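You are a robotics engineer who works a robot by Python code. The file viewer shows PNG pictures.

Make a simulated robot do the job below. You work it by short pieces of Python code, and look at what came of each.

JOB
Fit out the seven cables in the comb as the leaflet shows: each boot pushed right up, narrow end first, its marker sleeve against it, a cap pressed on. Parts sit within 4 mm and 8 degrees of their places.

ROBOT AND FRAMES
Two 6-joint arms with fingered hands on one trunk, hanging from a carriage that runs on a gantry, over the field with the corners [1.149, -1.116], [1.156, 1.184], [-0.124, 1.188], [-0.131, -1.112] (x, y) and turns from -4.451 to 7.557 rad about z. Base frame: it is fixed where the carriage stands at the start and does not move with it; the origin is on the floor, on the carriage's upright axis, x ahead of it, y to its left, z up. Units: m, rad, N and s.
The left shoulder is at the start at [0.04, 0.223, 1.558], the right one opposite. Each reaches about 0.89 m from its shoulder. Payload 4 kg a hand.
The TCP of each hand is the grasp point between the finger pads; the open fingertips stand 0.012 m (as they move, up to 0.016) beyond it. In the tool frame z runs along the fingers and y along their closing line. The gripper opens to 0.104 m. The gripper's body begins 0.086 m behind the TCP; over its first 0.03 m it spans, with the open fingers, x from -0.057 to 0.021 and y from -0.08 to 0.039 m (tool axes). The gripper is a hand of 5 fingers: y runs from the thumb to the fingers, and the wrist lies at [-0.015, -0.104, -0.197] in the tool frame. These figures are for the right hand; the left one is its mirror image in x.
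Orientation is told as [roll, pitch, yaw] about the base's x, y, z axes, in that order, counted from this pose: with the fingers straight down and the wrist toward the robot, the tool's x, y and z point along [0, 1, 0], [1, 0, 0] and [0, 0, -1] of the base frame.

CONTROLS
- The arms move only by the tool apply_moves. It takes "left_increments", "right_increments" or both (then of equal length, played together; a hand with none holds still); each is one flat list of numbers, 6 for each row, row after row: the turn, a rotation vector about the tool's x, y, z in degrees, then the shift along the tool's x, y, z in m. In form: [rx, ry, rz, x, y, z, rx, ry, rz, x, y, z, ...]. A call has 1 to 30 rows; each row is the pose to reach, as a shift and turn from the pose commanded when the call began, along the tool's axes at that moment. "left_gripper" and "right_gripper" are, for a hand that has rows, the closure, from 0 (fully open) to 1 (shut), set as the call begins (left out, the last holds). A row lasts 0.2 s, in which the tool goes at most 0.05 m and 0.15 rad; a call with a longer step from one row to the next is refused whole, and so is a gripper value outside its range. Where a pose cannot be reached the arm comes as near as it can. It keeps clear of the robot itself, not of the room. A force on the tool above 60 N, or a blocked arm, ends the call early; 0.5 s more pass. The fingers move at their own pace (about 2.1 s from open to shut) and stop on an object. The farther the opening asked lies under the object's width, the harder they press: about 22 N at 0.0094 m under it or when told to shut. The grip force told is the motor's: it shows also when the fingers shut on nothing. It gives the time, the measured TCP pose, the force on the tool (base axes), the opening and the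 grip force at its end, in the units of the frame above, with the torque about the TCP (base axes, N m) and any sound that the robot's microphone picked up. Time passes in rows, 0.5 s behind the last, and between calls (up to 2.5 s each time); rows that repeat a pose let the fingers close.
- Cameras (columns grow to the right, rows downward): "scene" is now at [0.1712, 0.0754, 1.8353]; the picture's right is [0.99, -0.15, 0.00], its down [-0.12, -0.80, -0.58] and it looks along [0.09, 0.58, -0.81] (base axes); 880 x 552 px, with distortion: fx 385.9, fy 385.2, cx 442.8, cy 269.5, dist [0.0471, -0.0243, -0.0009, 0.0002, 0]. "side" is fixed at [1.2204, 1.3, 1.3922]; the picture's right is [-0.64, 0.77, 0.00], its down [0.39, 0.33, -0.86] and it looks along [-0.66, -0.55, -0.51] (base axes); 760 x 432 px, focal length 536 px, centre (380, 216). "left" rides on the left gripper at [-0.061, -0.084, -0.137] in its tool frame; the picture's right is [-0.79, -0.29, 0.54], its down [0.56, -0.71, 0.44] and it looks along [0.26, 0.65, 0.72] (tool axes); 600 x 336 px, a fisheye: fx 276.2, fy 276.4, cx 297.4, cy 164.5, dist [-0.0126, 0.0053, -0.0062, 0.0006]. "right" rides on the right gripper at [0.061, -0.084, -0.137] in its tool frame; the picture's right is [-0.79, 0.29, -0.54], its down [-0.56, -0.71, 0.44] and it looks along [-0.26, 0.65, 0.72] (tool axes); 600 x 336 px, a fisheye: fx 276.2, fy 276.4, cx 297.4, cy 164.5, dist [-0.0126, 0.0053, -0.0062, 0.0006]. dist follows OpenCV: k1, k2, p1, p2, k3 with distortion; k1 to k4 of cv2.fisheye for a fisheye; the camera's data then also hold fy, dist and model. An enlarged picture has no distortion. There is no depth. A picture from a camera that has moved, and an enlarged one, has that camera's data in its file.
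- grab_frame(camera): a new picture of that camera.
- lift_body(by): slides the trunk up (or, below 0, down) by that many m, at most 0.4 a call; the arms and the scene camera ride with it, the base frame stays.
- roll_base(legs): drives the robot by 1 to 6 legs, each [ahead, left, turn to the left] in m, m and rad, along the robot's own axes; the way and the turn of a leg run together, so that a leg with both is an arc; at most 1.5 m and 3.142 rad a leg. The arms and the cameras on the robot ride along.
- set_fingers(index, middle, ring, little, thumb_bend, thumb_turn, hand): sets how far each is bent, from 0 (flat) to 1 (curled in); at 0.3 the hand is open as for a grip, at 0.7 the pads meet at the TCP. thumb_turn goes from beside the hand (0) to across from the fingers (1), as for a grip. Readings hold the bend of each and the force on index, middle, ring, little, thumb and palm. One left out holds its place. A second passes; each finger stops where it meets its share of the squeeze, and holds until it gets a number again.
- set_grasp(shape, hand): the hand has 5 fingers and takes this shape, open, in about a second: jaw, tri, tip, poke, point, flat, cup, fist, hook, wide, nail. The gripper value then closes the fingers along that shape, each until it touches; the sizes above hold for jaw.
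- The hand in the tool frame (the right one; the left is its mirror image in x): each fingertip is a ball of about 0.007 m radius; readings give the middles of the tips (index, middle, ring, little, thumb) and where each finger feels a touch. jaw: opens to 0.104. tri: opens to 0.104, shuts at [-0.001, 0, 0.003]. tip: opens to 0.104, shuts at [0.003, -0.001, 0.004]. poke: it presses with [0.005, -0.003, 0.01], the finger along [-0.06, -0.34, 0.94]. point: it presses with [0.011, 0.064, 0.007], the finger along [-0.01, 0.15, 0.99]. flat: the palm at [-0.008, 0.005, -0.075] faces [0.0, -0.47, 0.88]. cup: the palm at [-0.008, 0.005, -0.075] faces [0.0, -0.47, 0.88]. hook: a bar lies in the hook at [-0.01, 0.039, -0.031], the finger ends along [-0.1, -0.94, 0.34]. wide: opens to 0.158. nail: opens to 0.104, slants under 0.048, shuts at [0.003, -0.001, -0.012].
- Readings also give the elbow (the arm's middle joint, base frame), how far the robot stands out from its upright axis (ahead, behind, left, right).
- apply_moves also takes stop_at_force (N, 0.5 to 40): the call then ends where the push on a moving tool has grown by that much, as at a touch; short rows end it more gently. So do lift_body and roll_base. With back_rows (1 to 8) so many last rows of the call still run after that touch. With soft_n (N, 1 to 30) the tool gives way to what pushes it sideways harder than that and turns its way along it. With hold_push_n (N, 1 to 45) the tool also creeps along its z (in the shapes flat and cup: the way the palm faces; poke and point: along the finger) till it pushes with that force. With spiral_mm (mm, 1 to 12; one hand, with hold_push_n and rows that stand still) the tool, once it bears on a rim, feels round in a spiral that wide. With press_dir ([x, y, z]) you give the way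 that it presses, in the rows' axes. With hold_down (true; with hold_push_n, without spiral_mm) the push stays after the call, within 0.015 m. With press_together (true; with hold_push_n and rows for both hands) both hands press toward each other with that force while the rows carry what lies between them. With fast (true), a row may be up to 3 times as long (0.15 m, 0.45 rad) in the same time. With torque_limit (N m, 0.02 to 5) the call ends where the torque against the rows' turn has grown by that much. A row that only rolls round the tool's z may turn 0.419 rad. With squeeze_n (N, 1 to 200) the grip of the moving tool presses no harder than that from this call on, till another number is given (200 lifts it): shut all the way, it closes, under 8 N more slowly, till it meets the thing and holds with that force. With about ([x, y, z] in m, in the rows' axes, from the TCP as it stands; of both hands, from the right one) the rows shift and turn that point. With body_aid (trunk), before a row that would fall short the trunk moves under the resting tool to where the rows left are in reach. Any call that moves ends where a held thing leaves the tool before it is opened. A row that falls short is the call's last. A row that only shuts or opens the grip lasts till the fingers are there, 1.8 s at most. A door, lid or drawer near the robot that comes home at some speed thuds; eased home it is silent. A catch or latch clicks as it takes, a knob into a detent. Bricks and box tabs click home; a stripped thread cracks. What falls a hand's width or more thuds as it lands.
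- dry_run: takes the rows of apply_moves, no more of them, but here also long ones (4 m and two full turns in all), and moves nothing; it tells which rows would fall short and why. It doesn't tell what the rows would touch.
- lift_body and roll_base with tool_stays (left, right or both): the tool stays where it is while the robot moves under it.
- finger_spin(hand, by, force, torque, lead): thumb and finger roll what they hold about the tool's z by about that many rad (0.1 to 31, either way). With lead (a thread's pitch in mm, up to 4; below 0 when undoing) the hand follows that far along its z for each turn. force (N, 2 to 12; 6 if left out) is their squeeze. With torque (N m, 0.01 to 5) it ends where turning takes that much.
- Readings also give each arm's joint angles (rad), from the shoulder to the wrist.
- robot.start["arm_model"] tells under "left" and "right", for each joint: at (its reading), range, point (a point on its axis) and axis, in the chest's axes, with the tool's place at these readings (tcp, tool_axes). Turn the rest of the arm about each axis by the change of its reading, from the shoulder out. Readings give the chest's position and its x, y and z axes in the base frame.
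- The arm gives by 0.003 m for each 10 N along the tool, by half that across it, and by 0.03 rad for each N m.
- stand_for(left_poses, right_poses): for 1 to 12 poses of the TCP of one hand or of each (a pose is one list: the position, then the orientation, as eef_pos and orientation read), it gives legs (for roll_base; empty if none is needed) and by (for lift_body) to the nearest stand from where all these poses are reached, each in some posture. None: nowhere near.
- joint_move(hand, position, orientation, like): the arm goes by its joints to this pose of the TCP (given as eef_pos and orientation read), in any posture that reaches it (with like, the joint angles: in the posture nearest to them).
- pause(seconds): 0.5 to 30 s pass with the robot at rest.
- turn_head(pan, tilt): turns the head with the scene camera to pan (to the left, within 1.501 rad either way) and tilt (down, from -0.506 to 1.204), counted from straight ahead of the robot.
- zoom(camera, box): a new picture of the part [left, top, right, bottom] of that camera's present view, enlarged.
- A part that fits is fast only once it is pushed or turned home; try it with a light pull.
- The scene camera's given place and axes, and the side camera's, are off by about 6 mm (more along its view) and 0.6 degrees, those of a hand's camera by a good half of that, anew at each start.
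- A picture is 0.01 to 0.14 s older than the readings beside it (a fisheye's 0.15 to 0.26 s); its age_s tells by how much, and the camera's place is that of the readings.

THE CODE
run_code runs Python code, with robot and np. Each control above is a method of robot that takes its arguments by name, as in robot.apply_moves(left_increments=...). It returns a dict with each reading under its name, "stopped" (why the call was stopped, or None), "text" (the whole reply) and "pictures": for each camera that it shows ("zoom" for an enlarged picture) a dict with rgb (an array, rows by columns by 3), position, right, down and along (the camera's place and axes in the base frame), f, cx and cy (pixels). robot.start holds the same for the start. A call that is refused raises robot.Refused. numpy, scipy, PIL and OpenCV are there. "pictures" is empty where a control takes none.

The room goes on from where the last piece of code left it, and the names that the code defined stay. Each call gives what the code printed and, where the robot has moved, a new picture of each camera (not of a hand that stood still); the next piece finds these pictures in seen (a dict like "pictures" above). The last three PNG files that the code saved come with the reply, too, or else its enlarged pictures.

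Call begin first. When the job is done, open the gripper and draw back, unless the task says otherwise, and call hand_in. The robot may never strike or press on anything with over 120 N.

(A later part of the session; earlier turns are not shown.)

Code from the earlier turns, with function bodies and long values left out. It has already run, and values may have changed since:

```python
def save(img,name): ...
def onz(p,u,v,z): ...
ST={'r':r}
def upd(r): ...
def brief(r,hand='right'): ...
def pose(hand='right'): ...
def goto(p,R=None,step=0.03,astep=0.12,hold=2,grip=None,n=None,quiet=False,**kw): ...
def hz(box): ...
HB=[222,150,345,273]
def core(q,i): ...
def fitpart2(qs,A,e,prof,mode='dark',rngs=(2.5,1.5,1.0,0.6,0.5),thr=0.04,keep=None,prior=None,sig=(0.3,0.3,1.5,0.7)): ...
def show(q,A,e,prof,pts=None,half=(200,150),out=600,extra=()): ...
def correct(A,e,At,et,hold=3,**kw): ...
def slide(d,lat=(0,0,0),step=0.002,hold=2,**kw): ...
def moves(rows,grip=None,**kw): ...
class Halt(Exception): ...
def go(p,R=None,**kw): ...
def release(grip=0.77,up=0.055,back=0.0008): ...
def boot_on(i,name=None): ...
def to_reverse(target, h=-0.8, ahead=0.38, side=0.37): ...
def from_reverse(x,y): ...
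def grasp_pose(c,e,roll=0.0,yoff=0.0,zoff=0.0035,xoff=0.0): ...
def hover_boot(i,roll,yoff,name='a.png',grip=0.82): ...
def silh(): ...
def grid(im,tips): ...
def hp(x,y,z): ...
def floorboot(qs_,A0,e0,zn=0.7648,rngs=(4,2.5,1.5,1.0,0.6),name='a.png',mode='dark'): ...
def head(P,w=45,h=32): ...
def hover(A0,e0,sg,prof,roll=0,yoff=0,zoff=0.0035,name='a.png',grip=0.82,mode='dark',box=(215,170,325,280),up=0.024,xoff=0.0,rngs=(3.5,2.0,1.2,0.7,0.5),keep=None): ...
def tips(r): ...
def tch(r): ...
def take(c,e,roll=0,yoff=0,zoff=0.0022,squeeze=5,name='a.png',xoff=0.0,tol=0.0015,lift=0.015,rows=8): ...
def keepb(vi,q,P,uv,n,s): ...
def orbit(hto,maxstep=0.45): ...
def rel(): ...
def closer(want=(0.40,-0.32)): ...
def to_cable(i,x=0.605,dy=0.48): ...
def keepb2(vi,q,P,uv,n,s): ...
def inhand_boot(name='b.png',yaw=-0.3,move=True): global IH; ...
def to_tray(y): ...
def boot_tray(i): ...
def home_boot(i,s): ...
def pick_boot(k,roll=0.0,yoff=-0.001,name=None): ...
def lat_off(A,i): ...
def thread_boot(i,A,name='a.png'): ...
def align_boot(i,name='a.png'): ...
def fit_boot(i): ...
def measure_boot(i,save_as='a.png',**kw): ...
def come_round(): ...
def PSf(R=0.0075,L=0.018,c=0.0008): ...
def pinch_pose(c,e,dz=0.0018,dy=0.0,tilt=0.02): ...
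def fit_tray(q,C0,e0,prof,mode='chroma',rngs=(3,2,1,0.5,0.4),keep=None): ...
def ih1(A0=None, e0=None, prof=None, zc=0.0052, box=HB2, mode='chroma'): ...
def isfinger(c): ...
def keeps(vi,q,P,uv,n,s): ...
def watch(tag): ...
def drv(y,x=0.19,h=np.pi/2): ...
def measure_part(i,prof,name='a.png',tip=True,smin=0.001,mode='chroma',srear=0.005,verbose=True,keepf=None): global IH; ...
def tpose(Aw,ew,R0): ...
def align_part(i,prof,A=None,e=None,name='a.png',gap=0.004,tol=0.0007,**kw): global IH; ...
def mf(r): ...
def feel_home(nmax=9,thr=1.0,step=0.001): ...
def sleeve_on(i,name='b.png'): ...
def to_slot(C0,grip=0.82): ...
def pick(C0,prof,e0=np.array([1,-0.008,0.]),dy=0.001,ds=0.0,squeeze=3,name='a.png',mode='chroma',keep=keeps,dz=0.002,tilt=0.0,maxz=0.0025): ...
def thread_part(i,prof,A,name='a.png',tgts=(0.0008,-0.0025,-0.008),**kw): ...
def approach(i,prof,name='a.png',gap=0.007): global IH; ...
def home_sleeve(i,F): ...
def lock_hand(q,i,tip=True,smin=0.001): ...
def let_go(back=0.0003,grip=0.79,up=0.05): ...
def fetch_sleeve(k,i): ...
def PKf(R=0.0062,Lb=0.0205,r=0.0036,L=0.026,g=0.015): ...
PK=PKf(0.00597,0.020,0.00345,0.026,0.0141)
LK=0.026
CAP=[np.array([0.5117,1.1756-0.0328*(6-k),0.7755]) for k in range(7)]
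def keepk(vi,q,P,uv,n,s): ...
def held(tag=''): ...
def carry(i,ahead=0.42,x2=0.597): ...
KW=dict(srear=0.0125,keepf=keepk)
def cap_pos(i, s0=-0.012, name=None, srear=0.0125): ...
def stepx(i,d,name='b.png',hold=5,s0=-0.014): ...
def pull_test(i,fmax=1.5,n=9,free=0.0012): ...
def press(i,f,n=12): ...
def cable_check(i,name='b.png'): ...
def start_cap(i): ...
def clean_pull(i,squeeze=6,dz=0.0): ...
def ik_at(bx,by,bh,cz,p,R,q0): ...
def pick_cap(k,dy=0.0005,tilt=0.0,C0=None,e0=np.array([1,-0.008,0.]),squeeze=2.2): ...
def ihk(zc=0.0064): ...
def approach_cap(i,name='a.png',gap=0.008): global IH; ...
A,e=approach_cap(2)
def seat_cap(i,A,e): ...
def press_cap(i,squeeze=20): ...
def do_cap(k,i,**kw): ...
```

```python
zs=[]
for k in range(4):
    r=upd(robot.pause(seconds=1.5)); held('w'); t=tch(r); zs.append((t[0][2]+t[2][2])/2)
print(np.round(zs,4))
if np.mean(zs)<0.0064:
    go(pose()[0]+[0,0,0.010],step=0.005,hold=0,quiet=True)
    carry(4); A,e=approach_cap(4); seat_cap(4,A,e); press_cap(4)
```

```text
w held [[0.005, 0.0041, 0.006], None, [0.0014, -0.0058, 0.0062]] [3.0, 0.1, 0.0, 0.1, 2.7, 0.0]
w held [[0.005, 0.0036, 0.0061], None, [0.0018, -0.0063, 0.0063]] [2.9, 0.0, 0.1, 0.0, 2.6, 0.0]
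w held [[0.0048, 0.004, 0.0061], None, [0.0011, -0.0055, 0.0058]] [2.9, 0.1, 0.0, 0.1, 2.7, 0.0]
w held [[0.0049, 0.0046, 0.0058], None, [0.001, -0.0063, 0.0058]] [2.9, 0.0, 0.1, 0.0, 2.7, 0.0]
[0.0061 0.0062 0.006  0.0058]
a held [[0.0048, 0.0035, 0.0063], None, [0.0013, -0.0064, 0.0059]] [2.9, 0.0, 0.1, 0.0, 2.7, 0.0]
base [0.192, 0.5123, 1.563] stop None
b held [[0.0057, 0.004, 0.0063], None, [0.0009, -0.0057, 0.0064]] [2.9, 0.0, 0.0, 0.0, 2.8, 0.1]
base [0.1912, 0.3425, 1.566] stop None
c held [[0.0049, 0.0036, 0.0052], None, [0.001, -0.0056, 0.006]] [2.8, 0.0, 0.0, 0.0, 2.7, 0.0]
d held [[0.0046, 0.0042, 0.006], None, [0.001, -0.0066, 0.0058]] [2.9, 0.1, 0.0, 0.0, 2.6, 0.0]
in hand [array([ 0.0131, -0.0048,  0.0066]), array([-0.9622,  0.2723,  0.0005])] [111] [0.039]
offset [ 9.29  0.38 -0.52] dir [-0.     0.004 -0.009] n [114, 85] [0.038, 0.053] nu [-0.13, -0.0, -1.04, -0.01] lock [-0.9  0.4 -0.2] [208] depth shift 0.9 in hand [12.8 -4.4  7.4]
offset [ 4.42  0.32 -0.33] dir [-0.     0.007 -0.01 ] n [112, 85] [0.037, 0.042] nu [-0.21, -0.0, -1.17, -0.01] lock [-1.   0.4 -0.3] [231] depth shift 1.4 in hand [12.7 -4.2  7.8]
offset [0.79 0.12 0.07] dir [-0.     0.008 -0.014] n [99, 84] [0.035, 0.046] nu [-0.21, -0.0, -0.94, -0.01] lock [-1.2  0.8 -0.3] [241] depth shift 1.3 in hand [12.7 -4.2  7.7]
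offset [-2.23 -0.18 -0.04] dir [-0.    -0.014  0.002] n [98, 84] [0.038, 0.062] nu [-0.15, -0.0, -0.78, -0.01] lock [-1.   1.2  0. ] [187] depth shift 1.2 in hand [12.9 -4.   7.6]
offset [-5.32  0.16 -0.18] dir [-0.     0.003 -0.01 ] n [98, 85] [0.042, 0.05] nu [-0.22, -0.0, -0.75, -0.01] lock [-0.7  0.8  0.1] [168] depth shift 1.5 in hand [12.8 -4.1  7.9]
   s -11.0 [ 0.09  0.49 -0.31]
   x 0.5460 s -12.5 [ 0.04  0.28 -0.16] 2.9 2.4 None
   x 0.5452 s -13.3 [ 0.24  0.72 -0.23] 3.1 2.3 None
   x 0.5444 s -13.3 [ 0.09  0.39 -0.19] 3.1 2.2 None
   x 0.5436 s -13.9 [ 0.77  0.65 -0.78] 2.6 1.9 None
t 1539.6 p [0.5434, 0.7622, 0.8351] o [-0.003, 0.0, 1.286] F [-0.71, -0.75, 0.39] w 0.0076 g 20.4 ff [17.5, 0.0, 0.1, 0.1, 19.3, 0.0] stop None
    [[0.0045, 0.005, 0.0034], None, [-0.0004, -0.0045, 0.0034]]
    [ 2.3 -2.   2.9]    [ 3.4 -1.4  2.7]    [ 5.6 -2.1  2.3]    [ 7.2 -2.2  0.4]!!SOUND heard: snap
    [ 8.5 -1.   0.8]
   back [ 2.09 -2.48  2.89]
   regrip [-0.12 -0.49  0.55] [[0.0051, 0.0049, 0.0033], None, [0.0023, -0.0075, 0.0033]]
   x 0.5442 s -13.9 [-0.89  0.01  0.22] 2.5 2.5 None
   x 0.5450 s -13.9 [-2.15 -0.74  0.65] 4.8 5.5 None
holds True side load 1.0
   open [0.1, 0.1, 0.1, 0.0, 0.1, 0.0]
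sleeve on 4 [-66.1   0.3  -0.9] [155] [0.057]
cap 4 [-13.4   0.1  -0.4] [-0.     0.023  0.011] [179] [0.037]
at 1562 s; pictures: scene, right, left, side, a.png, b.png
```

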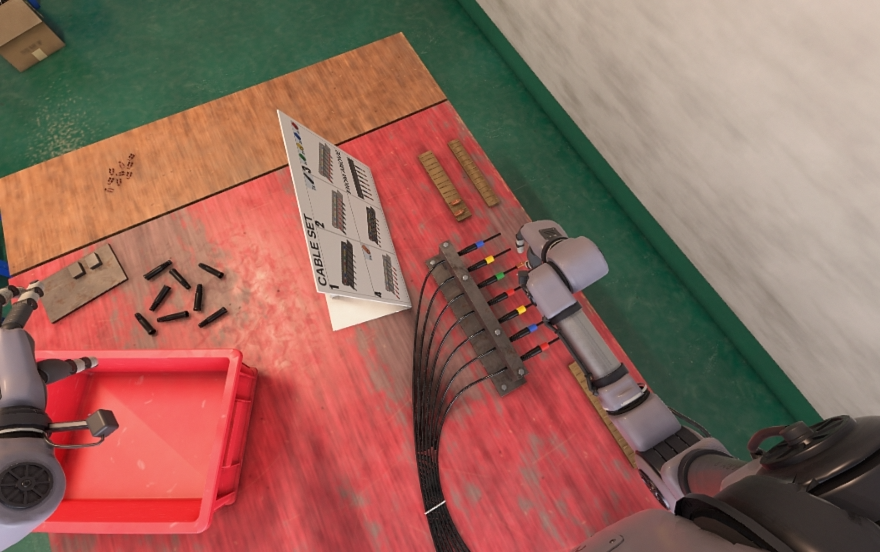

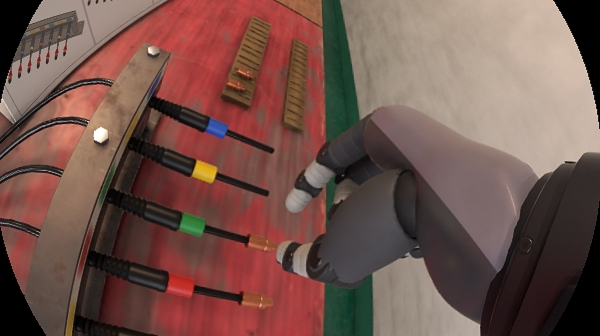

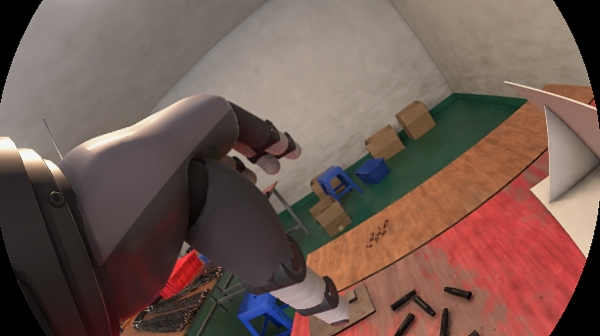

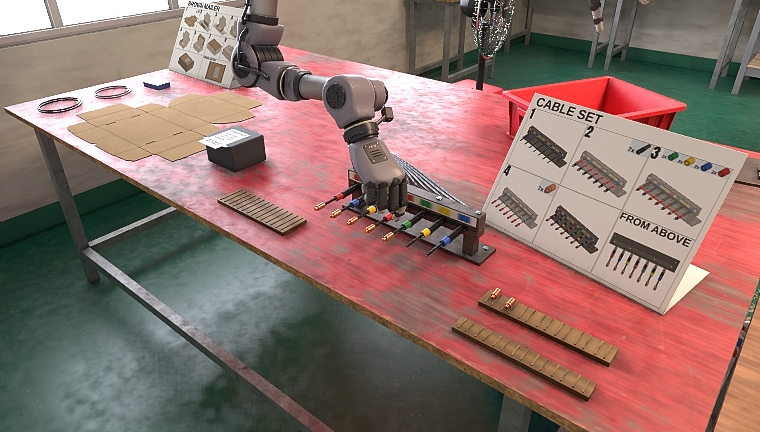

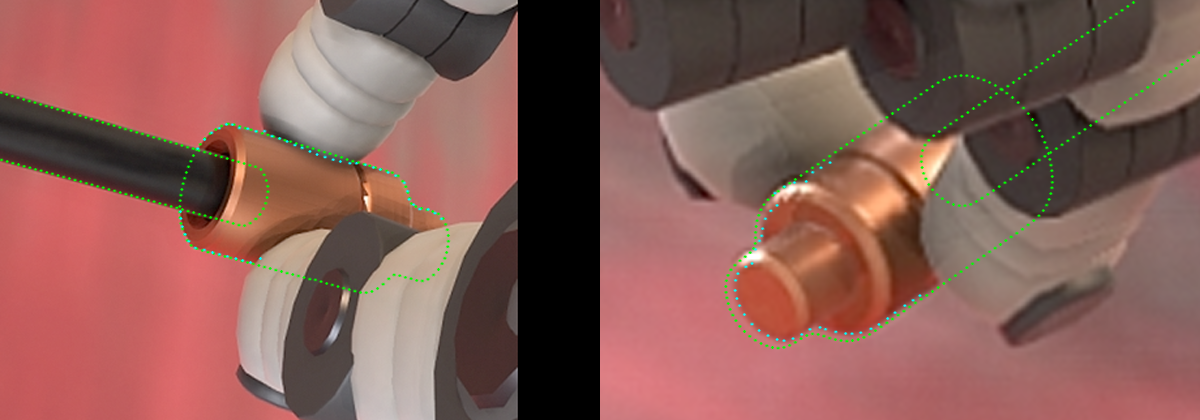

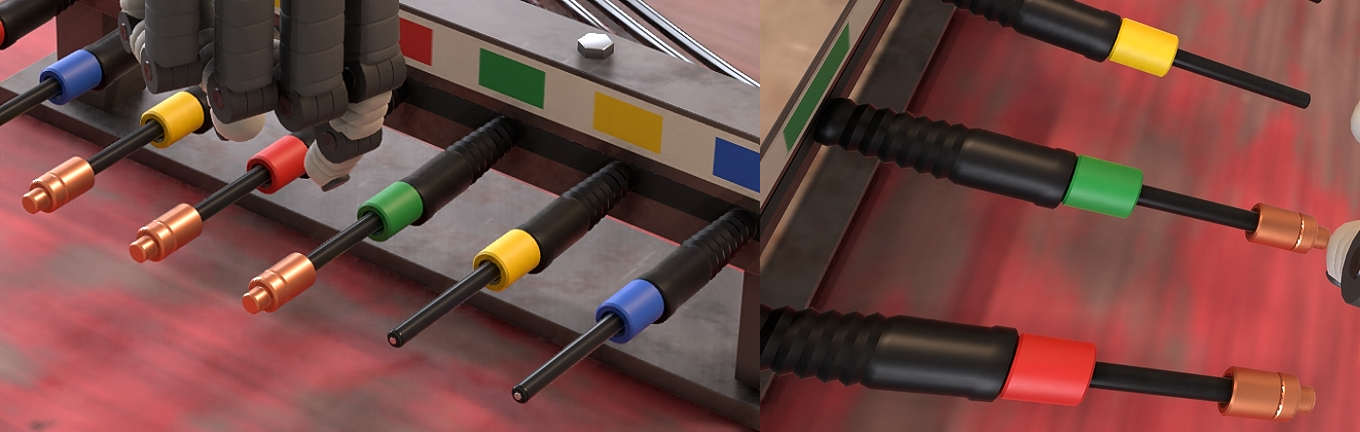

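```python
def pick_cap(k,dy=0.0005,tilt=0.0,C0=None,e0=np.array([1,-0.004,0.]),squeeze=2.0):
    C0=CAP[k] if C0 is None else C0
    C,e=pick(C0,PK,e0=e0,ds=-0.003,dz=0.003,dy=dy,keep=keepk,name='c.png',tilt=tilt,squeeze=squeeze)
    zs=[]
    for j in range(3):
        r=upd(robot.pause(seconds=1.0)); t=tch(r); zs.append((t[0][2]+t[2][2])/2)
    held('3s'); print('   ',tips(r),np.round(zs,4))
    if np.mean(zs)>0.0063 or max(r['right_finger forces'])>3.8: raise Halt('grip doubtful')
do_cap(1,5)
```

```text
base [0.1919, 0.5916, 1.57] stop None
found [-0.8 -1.3 -0. ] [ 1.     -0.0037  0.    ] [120] [0.036]
t 1571.1 p [0.5104, 1.0105, 0.7838] o [-0.002, 0.0, 1.311] F [0.07, 0.24, 1.13] w 0.0185 g 0.0 ff [0.1, 0.1, 0.1, 0.0, 1.4, 0.0] stop None
    [None, None, [0.0045, -0.0196, 0.0126]] above plan -0.5
t 1573.7 p [0.5104, 1.0103, 0.7813] o [-0.002, 0.002, 1.311] F [-0.71, -1.33, 1.94] w 0.0071 g 2.2 ff [1.5, 0.1, 0.1, 0.0, 4.4, 0.1] stop None
    [[0.0054, 0.0047, 0.0051], None, [0.0021, -0.0082, 0.0072]]
t 1575.4 p [0.5113, 1.0113, 0.7871] o [-0.002, 0.0, 1.311] F [0.03, 0.06, -0.29] w 0.0072 g 1.7 ff [2.2, 0.0, 0.0, 0.1, 2.2, 0.0] stop None
lifted held [[0.0051, 0.006, 0.0048], None, [0.002, -0.005, 0.0045]] [2.2, 0.0, 0.0, 0.1, 2.2, 0.0]
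3s held [[0.0048, 0.0062, 0.0047], None, [0.0021, -0.0047, 0.0053]] [2.2, 0.1, 0.0, 0.1, 2.2, 0.0]
    [[0.0063, 0.0106, 0.0043], [-0.0098, -0.0032, -0.0511], [0.0, -0.0111, 0.0031]] [0.0051 0.0049 0.005 ]
a held [[0.0049, 0.006, 0.0049], None, [0.0018, -0.0058, 0.005]] [2.2, 0.0, 0.1, 0.1, 2.2, 0.0]
base [0.1852, 0.5133, 1.572] stop None
b held [[0.0043, 0.0053, 0.0048], None, [0.0019, -0.0052, 0.0051]] [2.2, 0.1, 0.0, 0.0, 2.2, 0.0]
base [0.1921, 0.3887, 1.57] stop None
c held [[0.0054, 0.0062, 0.0048], None, [0.0002, -0.0054, 0.0046]] [2.1, 0.1, 0.1, 0.0, 2.2, 0.1]
d held [[0.0052, 0.0063, 0.0051], None, [0.0011, -0.0053, 0.005]] [2.3, 0.0, 0.1, 0.1, 2.2, 0.1]
in hand [array([ 0.0121, -0.0031,  0.0066]), array([-0.9523,  0.3051,  0.0011])] [116] [0.041]
offset [ 8.96 -2.37  1.08] dir [-0.001  0.02  -0.033] n [117, 85] [0.048, 0.053] nu [-0.16, -0.0, -1.06, -0.01] lock [-1.4  1.8 -0. ] [215] depth shift -1.3 in hand [12.4 -3.7  5.5]
offset [3.52 0.65 0.06] dir [-0.002 -0.057  0.   ] n [114, 88] [0.05, 0.059] nu [-0.16, -0.0, -0.79, -0.01] lock [-1.1  1.9  0.2] [242] depth shift -1.4 in hand [13.1 -3.3  5.5]
offset [ 3.48  0.07 -0.09] dir [-0.    -0.003 -0.001] n [112, 86] [0.044, 0.06] nu [-0.21, -0.0, -0.61, -0.01] lock [-0.5  1.7  0.4] [240] depth shift -1.4 in hand [13.1 -3.3  5.4]
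offset [ 1.28 -0.1   0.88] dir [-0.    -0.002 -0.006] n [98, 86] [0.043, 0.062] nu [-0.16, -0.0, -1.01, -0.01] lock [-1.3  1.7  0. ] [238] depth shift -1.7 in hand [13.2 -3.4  5.2]
offset [-1.92  0.21 -0.44] dir [-0.    -0.002 -0.023] n [99, 86] [0.037, 0.052] nu [-0.17, -0.0, -1.18, -0.01] lock [-1.1  1.7  0.1] [185] depth shift -0.8 in hand [12.9 -2.9  5.9]
offset [-4.5  -0.18 -0.31] dir [-0.001  0.029 -0.022] n [102, 84] [0.032, 0.053] nu [-0.18, -0.0, -0.97, -0.01] lock [-1.3  1.6 -0. ] [167] depth shift -1.0 in hand [12.5 -3.5  5.7]
   s -11.5 [0.21 0.09 0.04]
   x 0.5452 s -12.6 [ 0.23  0.55 -0.07] 2.3 1.9 None
   x 0.5444 s -12.6 [0.28 0.3  0.  ] 2.1 1.8 None
   x 0.5435 s -13.8 [ 0.19  0.83 -0.03] 2.3 1.6 None
   x 0.5427 s -14.1 [0.8  0.07 0.06] 2.0 2.0 None
t 1610.4 p [0.5431, 0.8086, 0.8335] o [-0.032, -0.006, 1.287] F [-0.71, -0.14, 0.16] w 0.0045 g 20.1 ff [19.3, 0.0, 0.0, 0.1, 20.0, 0.0] stop None
    [[0.0052, 0.0041, 0.0039], None, [0.0012, -0.0073, 0.003]]
    [ 3.4  0.1 -0.2]    [ 5.7  0.1 -0. ]    [6.6 0.4 0.4]    [8.  0.1 0.3]!!SOUND heard: snap
    [ 8.7  0.6 -0.4]
   back [ 2.91 -0.51  0.12]
   regrip [-0.36 -0.6   0.2 ] [[0.0046, 0.0043, 0.0045], None, [0.0005, -0.0071, 0.0027]]
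   x 0.5425 s -13.9 [-2.07 -0.55  0.1 ] 5.4 6.2 None
holds True side load 0.6
   open [0.0, 0.1, 0.1, 0.0, 0.1, 0.0]
sleeve on 5 [-66.    0.3  -0.7] [159] [0.087]
cap 5 [-13.3   0.1  -0.3] [-0.     0.022  0.014] [181] [0.038]
at 1631 s; pictures: scene, right, left, side, c.png, a.png, b.png
```

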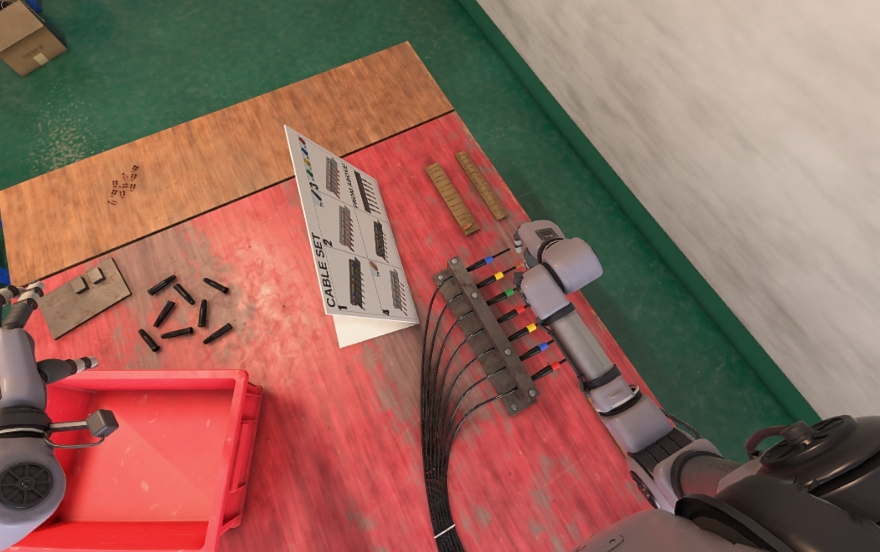

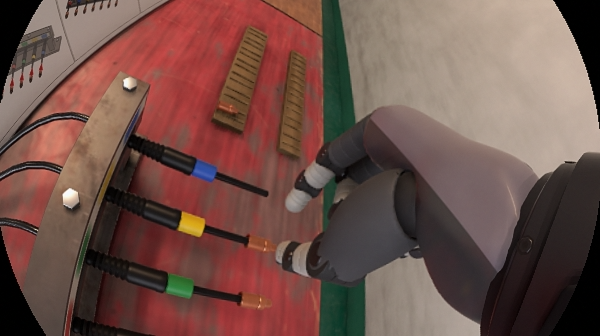

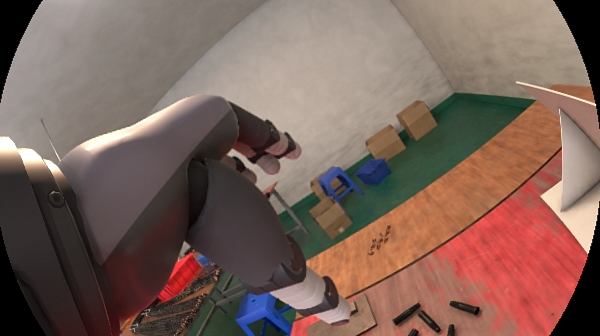

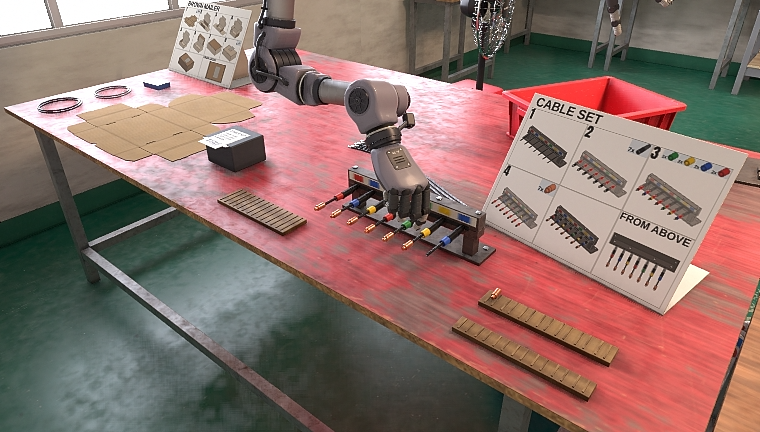

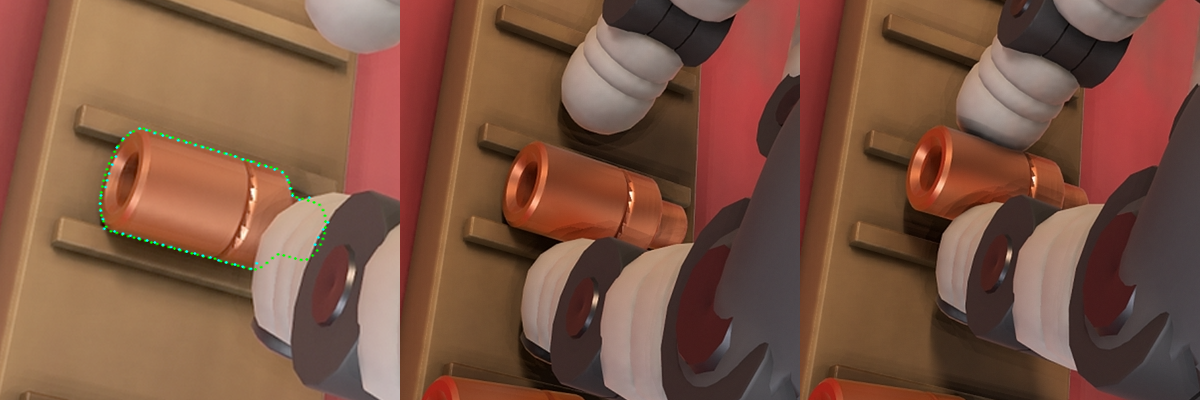

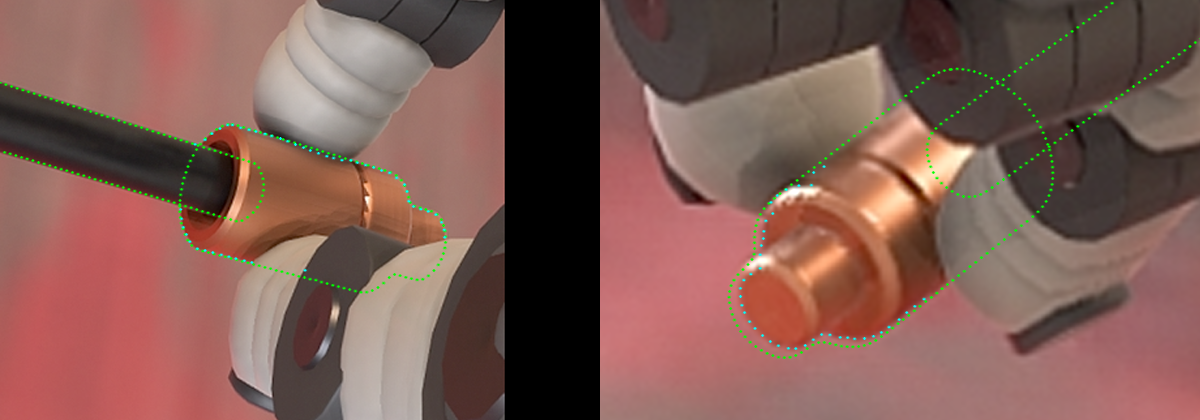

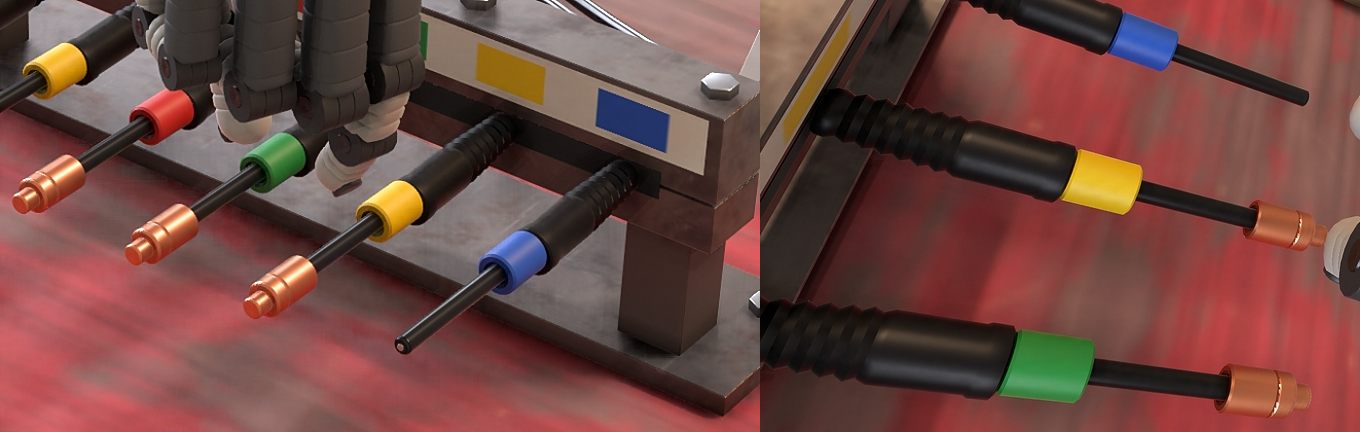

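```python
do_cap(0,6,dy=0.0008,tilt=-0.012)
```

```text
base [0.1893, 0.5598, 1.572] stop None
found [ 0.  -0.2  0. ] [ 0.9999 -0.013   0.    ] [96] [0.088]
t 1640.6 p [0.5135, 0.9784, 0.7826] o [-0.005, 0.016, 1.313] F [-0.18, 0.24, 1.75] w 0.016 g 0.1 ff [1.8, 0.0, 0.1, 0.1, 0.1, 0.0] stop None
    [[0.0108, 0.0161, 0.0117], None, None] above plan -0.7
t 1642.8 p [0.5133, 0.9779, 0.7827] o [-0.005, 0.016, 1.313] F [-0.06, -0.27, 2.18] w 0.0056 g 2.0 ff [4.4, 0.1, 0.0, 0.0, 2.6, 0.0] stop None
    [[0.0087, 0.0071, 0.0086], None, [0.0011, -0.0062, 0.0052]]
t 1644.5 p [0.5132, 0.9782, 0.7861] o [-0.005, 0.018, 1.313] F [0.28, 0.0, -0.23] w 0.0031 g 2.3 ff [1.8, 0.0, 0.0, 0.0, 1.9, 0.0] stop None
lifted held [[0.0053, 0.0036, 0.005], None, [0.0025, -0.0058, 0.0053]] [1.8, 0.0, 0.0, 0.0, 1.9, 0.0]
3s held [[0.0057, 0.0043, 0.0071], None, [0.003, -0.0056, 0.0058]] [1.9, 0.0, 0.0, 0.1, 1.9, 0.0]
    [[0.0066, 0.0085, 0.0054], [-0.0099, -0.0026, -0.0507], [0.0005, -0.0108, 0.0029]] [0.0066 0.0062 0.0064]
Traceback (most recent call last):
  File "code147", line 1, in <module>
    do_cap(0,6,dy=0.0008,tilt=-0.012)
    ~~~~~~^^^^^^^^^^^^^^^^^^^^^^^^^^^
  File "code143", line 2, in do_cap
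    to_slot(CAP[k],grip=0.83); pick_cap(k,**kw)
                               ~~~~~~~~^^^^^^^^
  File "code146", line 8, in pick_cap
    if np.mean(zs)>0.0063 or max(r['right_finger forces'])>3.8: raise Halt('grip doubtful')
                                                                ^^^^^^^^^^^^^^^^^^^^^^^^^^^
Halt: grip doubtful
at 1648 s; pictures: scene, right, left, side, c.png
```

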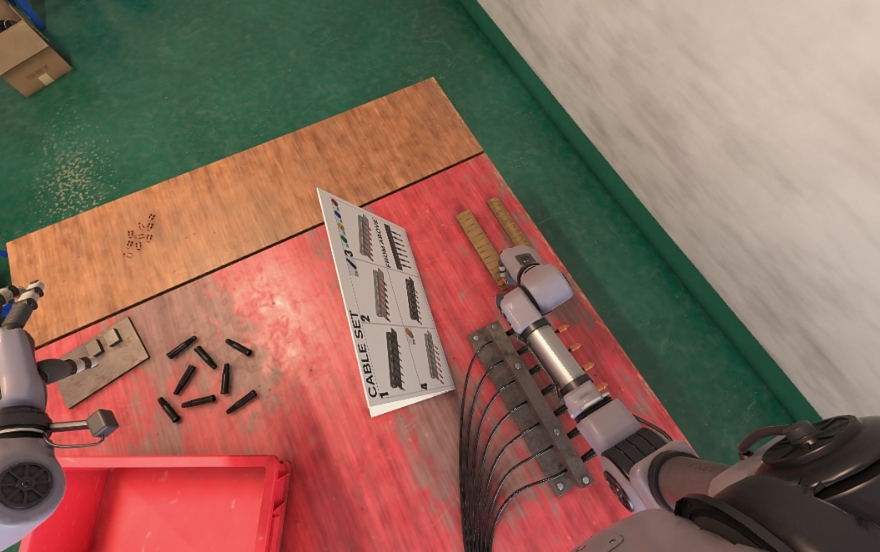

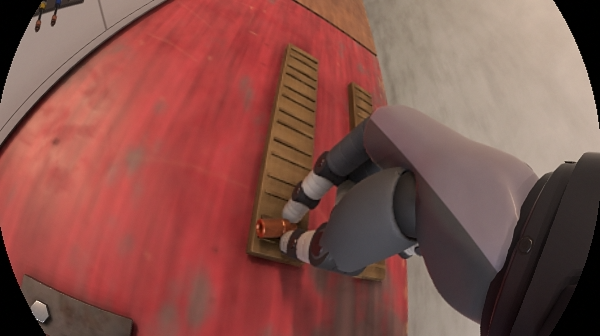

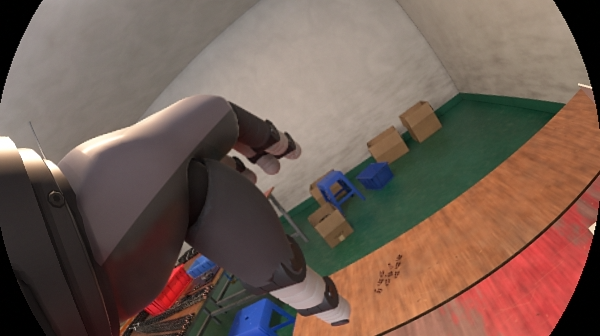

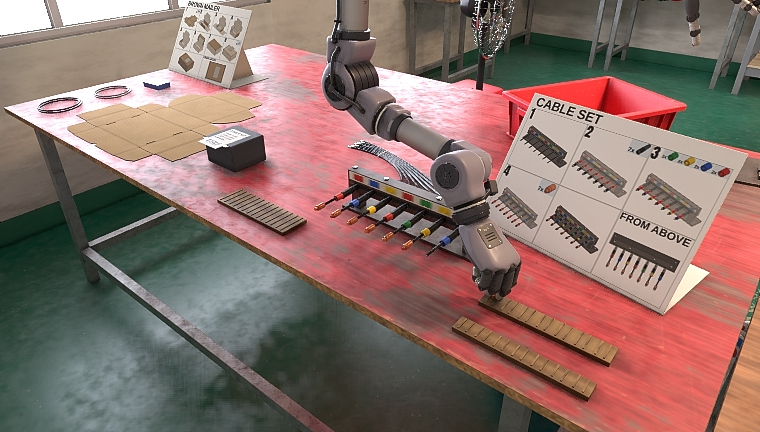

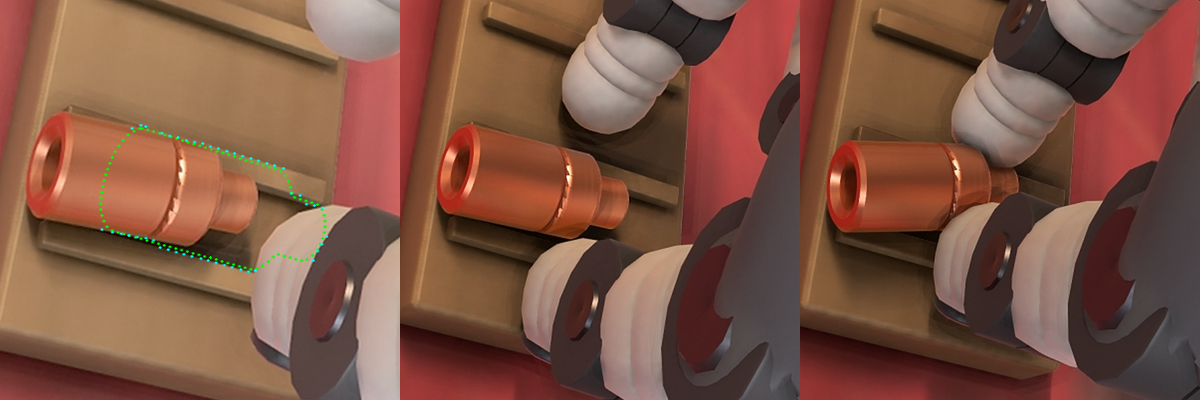

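```python
q=hz(HB); P_,R_=pose(); zc=P_[2]-0.007
# lead face centre and nub end from the picture
save(q['rgb'],'a.png')
Al=onz(q,150+48,170+186,zc); Ar=onz(q,150+208,170+184,zc); print(Al,Ar,np.linalg.norm(Ar-Al))
e0=(Ar-Al)/np.linalg.norm(Ar-Al)
A,e,info=fitpart2([q],Al,e0,PK,mode='chroma',rngs=(1.5,1,0.5,0.4),keep=keepk,sig=(0.1,0.01,0.1,0.1),prior=lambda A,e:np.r_[(A-Al)/[0.005,0.005,0.0003],(e-e0)/[0.2,0.2,0.05]])
print(A,e,info['n'],info['med']); save(show(q,A,e,PK,fitpart2.pts[0],half=(150,120),out=600),'b.png')
```

```text
[0.4897 0.9727 0.7801] [0.5143 0.9797 0.7801] 0.02550351352018832
[0.4896 0.9718 0.78  ] [ 0.9561  0.2928 -0.0078] [137] [0.049]
at 1648 s; pictures: a.png, b.png
```

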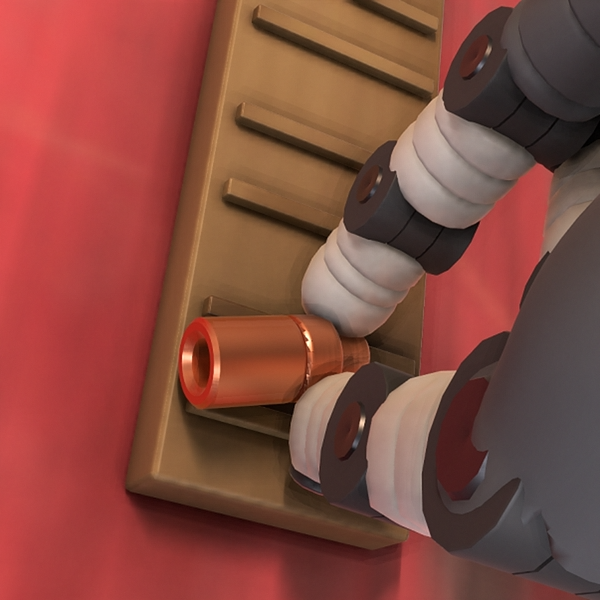

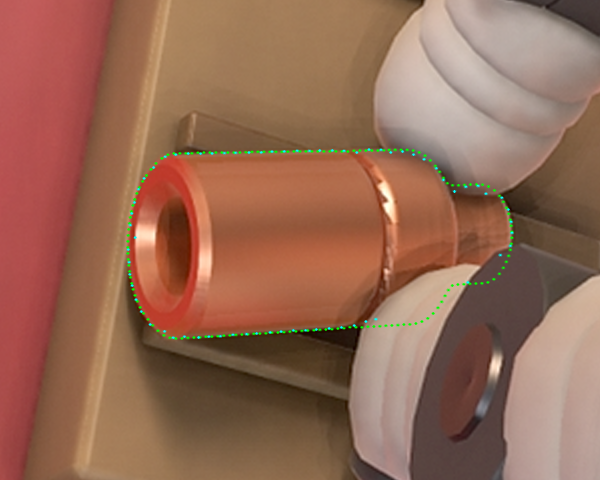

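```python
r=correct(A,e*[1,1,0]/np.linalg.norm(e[:2]),np.array([0.4985,0.9778,A[2]]),np.array([1,-0.005,0.]),astep=0.05,step=0.004,hold=3); held('turned')
q1=hz(HB)
r=goto(pose()[0]+[0,0,-0.0035],step=0.001,hold=3,stop_at_force=4.5); print(tch(r))
q2=hz(HB)
r=moves([[0]*6]*5,grip=0.82); print(r['right_finger forces'])
go(pose()[0]+[0,0,0.03],step=0.006,hold=3,quiet=True); q3=hz(HB)
save(np.hstack([x['rgb'][170:570,100:500] for x in (q1,q2,q3)]),'a.png')
```

```text
t 1649.4 p [0.5217, 0.9778, 0.7871] o [-0.002, 0.011, 1.01] F [-0.06, -0.23, -0.09] w 0.0028 g 1.6 ff [1.9, 0.0, 0.0, 0.0, 1.9, 0.0] stop None
turned held [[0.0059, 0.004, 0.0069], None, [0.0025, -0.0061, 0.0058]] [1.9, 0.0, 0.0, 0.0, 1.9, 0.0]
t 1651.0 p [0.5217, 0.9769, 0.7843] o [-0.002, 0.011, 1.01] F [0.28, -0.99, 1.72] w 0.0028 g 2.2 ff [2.3, 0.1, 0.0, 0.1, 3.1, 0.0] stop None
[[0.0057, 0.0036, 0.0058], None, [0.0027, -0.0066, 0.0047]]
[0.0, 0.0, 0.0, 0.1, 0.0, 0.0]
at 1655 s; pictures: scene, right, side, a.png
```

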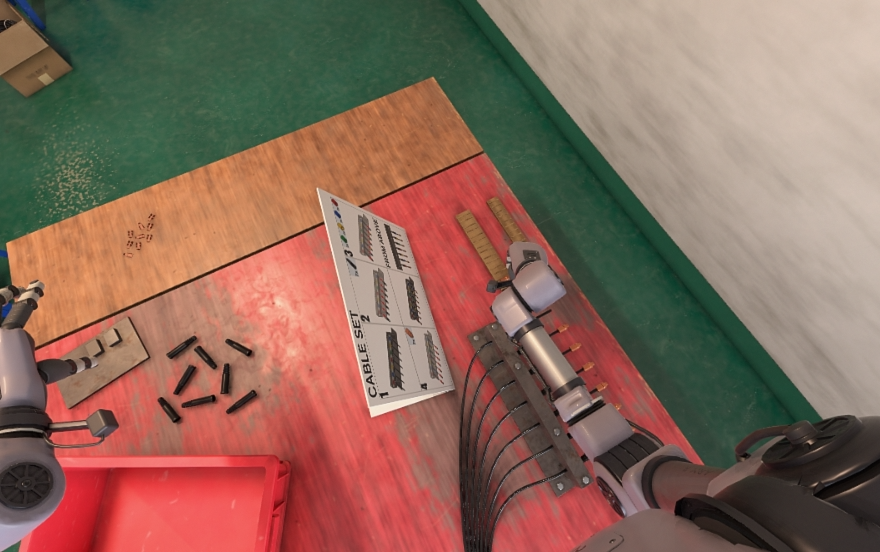

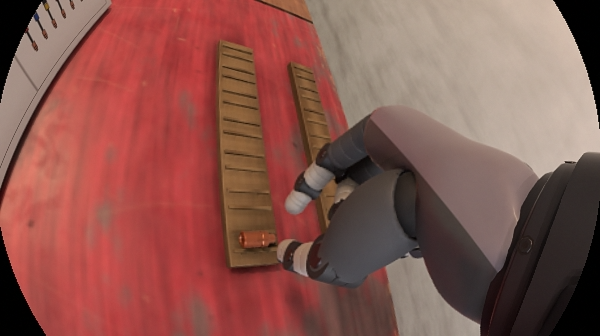

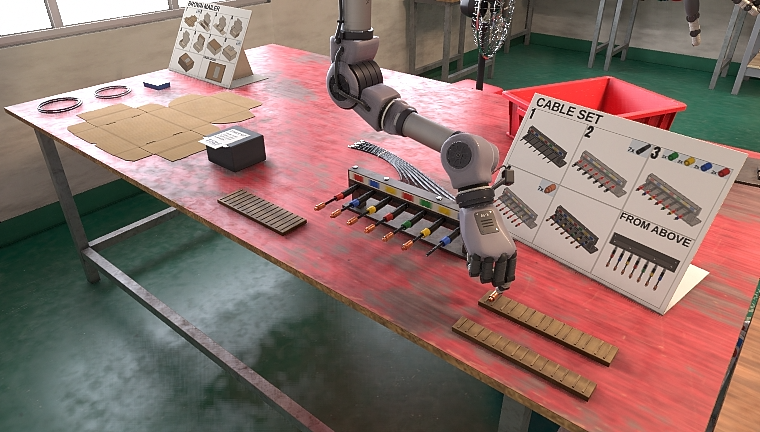

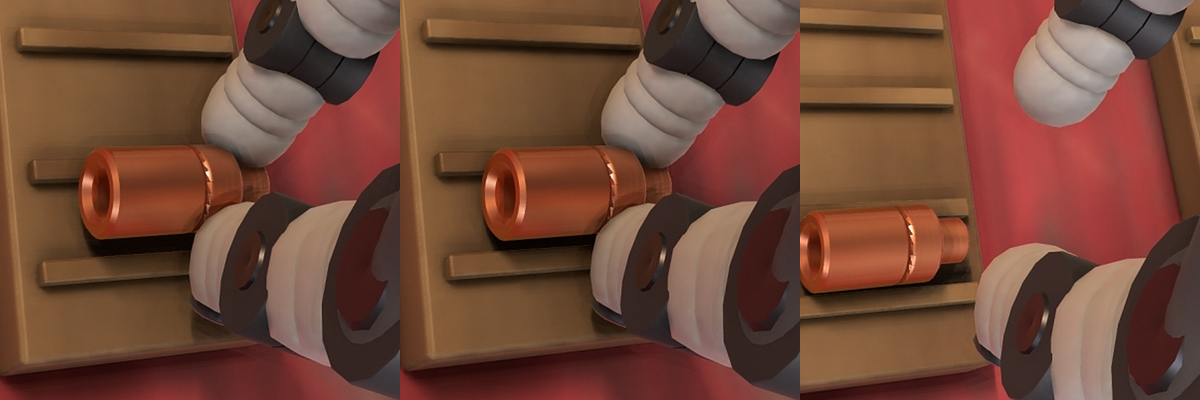

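```python
q=hz([200,180,310,290]); C,e,info=fit_tray(q,np.array([0.5115,0.9778,0.7755]),np.array([1,-0.005,0.]),PK,keep=keepk); print(C,e,info['n'],info['med'])
save(show(q,C-e*LK/2,e,PK,fitpart2.pts[0],half=(150,120),out=500),'a.png')
if info['med'][0]<0.05:
    moves([[0]*6]*3,grip=0.83); pick_cap(0,C0=C,e0=e,dy=0.0005,tilt=0.0)
```

```text
[0.5116 0.9777 0.7755] [0.9999 0.015  0.0001] [152] [0.036]
found [-0.4 -0.2 -0. ] [0.9999 0.0164 0.0002] [120] [0.025]
t 1661.8 p [0.5121, 0.977, 0.7812] o [0.003, -0.003, 1.332] F [0.23, 0.3, 1.99] w 0.0198 g 0.0 ff [1.4, 0.1, 0.0, 0.0, 0.9, 0.0] stop None
    [[0.0111, 0.0164, 0.0118], None, [0.0034, -0.0188, 0.0115]] above plan -1.0
t 1664.0 p [0.5122, 0.9771, 0.7813] o [0.005, -0.002, 1.332] F [0.02, 0.56, 2.14] w 0.0091 g 1.7 ff [3.1, 0.0, 0.1, 0.1, 2.7, 0.1] stop None
    [[0.0057, 0.0039, 0.0072], None, [0.002, -0.0105, 0.0059]]
t 1665.7 p [0.5123, 0.9793, 0.7872] o [0.003, -0.002, 1.332] F [-0.01, 0.08, -0.11] w 0.0091 g 2.3 ff [1.9, 0.0, 0.0, 0.0, 1.8, 0.0] stop None
lifted held [[0.0054, 0.0027, 0.0053], None, [0.0018, -0.0078, 0.0057]] [1.9, 0.0, 0.0, 0.0, 1.8, 0.0]
3s held [[0.0054, 0.0038, 0.0052], None, [0.002, -0.0085, 0.005]] [1.8, 0.0, 0.0, 0.0, 1.9, 0.0]
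    [[0.0053, 0.0073, 0.0041], [-0.0101, -0.0031, -0.0508], [-0.0004, -0.014, 0.003]] [0.005  0.0051 0.0051]
at 1669 s; pictures: scene, right, side, a.png, c.png
```

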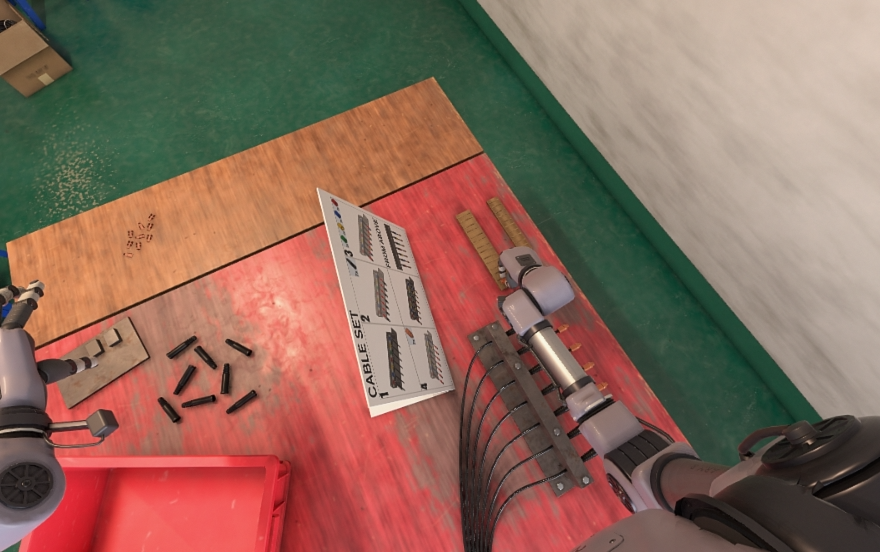

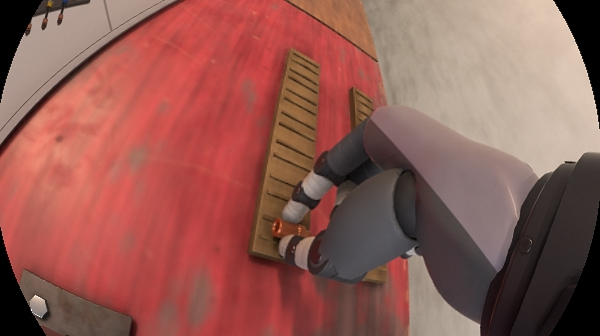

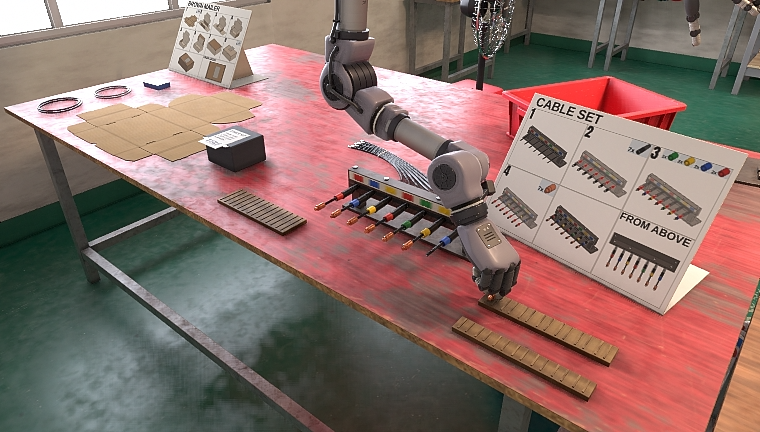

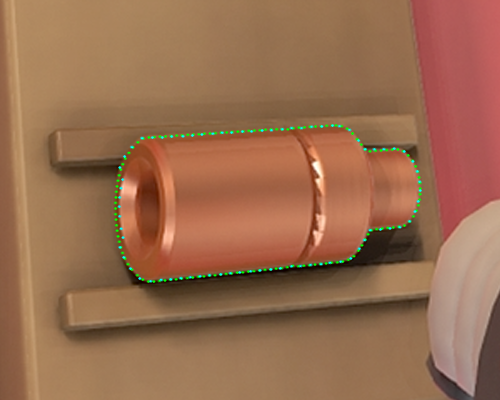

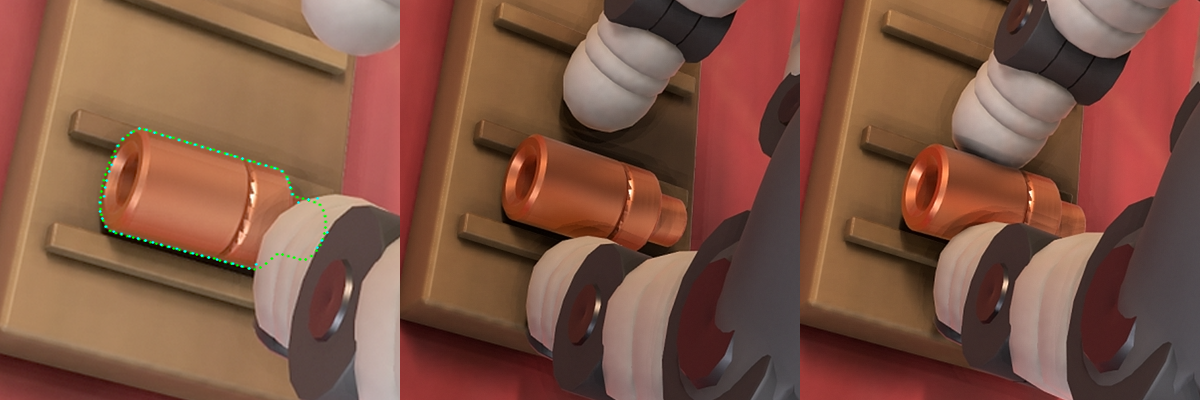

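```python
go(pose()[0]+[0,0,0.010],step=0.005,hold=0,quiet=True)
carry(6); A,e=approach_cap(6); seat_cap(6,A,e); press_cap(6)
```

```text
a held [[0.005, 0.0027, 0.0049], None, [0.0025, -0.0078, 0.0047]] [1.8, 0.0, 0.0, 0.1, 1.9, 0.0]
base [0.1928, 0.5175, 1.572] stop None
b held [[0.0049, 0.0026, 0.0056], None, [0.0024, -0.0076, 0.0048]] [1.8, 0.0, 0.0, 0.0, 1.8, 0.0]
base [0.1853, 0.4312, 1.572] stop None
c held [[0.0047, 0.003, 0.0052], None, [0.0022, -0.0078, 0.0051]] [1.9, 0.0, 0.1, 0.1, 1.8, 0.0]
d held [[0.0051, 0.0034, 0.0055], None, [0.0016, -0.0081, 0.0049]] [1.8, 0.0, 0.1, 0.0, 1.8, 0.0]
in hand [array([ 0.0122, -0.0054,  0.0066]), array([-0.9656,  0.2601,  0.0018])] [119] [0.039]
offset [ 8.56 -4.32  2.15] dir [-0.002  0.03  -0.051] n [122, 87] [0.069, 0.046] nu [-0.15, -0.0, -0.6, -0.01] lock [-1.4  2.5  0.2] [211] depth shift -2.7 in hand [12.9 -6.6  4.3]
offset [ 3.92 -0.44  0.15] dir [-0.    -0.002 -0.01 ] n [123, 88] [0.058, 0.046] nu [-0.14, -0.0, -0.92, -0.01] lock [-1.4  3.   0.4] [237] depth shift -2.7 in hand [12.9 -6.6  4.3]
offset [0.8  0.02 0.05] dir [-0.    -0.002 -0.006] n [109, 87] [0.055, 0.061] nu [-0.16, -0.0, -0.49, -0.01] lock [-1.4  2.6  0.2] [245] depth shift -2.5 in hand [12.8 -6.5  4.5]
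offset [-2.43  0.25 -0.05] dir [-0.     0.004 -0.03 ] n [105, 86] [0.041, 0.042] nu [-0.15, -0.0, -0.55, -0.01] lock [-1.2  2.2  0.2] [188] depth shift -2.6 in hand [12.8 -6.6  4.4]
offset [-5.48  0.25  0.06] dir [-0.001  0.015  0.035] n [111, 91] [0.063, 0.054] nu [-0.14, -0.0, 0.41, -0.0] lock [-1.1  1.7  0. ] [170] depth shift -2.7 in hand [12.9 -7.1  4.5]
   s -11.6 [ 0.39 -0.19 -0.07]
   x 0.5462 s -12.1 [ 0.53 -0.57  0.06] 1.5 2.3 None
   x 0.5454 s -13.3 [-0.1   0.27 -0.18] 1.8 1.8 None
   x 0.5445 s -14.1 [ 0.6  -0.39  0.19] 1.5 2.1 None
   x 0.5437 s -14.1 [ 0.35 -0.51  0.19] 1.5 2.1 None
   x 0.5428 s -14.3 [ 1.13 -0.94  0.3 ] 1.2 2.3 None
t 1700.3 p [0.5425, 0.8522, 0.8342] o [-0.048, -0.012, 1.269] F [-0.79, -0.4, 0.52] w 0.007 g 20.5 ff [18.6, 0.0, 0.1, 0.0, 19.9, 0.0] stop None
    [[0.0057, 0.0054, 0.0039], None, [-0.0009, -0.0067, 0.0029]]
    [ 3.  -0.6  0.1]    [4.4 0.2 0.2]    [ 5.7 -1.3  0.4]    [ 7.5 -0.2  0.1]    [ 8.2 -0.5  0.2]!!SOUND heard: snap
    [ 9.7 -1.5  0.8]
   back [ 2.38 -1.93  2.33]
   regrip [-0.21 -0.01  0.07] [[0.0051, 0.0053, 0.0039], None, [0.001, -0.0065, 0.0029]]
   x 0.5445 s -13.6 [-0.3  -0.13 -0.09] 4.7 4.8 None
   x 0.5449 s -13.6 [-1.36  0.48 -0.28] 5.2 4.5 None
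   x 0.5453 s -13.5 [-2.99  0.98  0.13] 5.1 4.4 None
holds True side load 1.0
   open [0.0, 0.0, 0.1, 0.0, 0.0, 0.0]
sleeve on 6 [-65.5   0.3  -0.5] [162] [0.049]
cap 6 [-13.    0.1  -0.2] [-0.     0.017  0.016] [184] [0.045]
at 1724 s; pictures: scene, right, left, side, a.png, b.png
```

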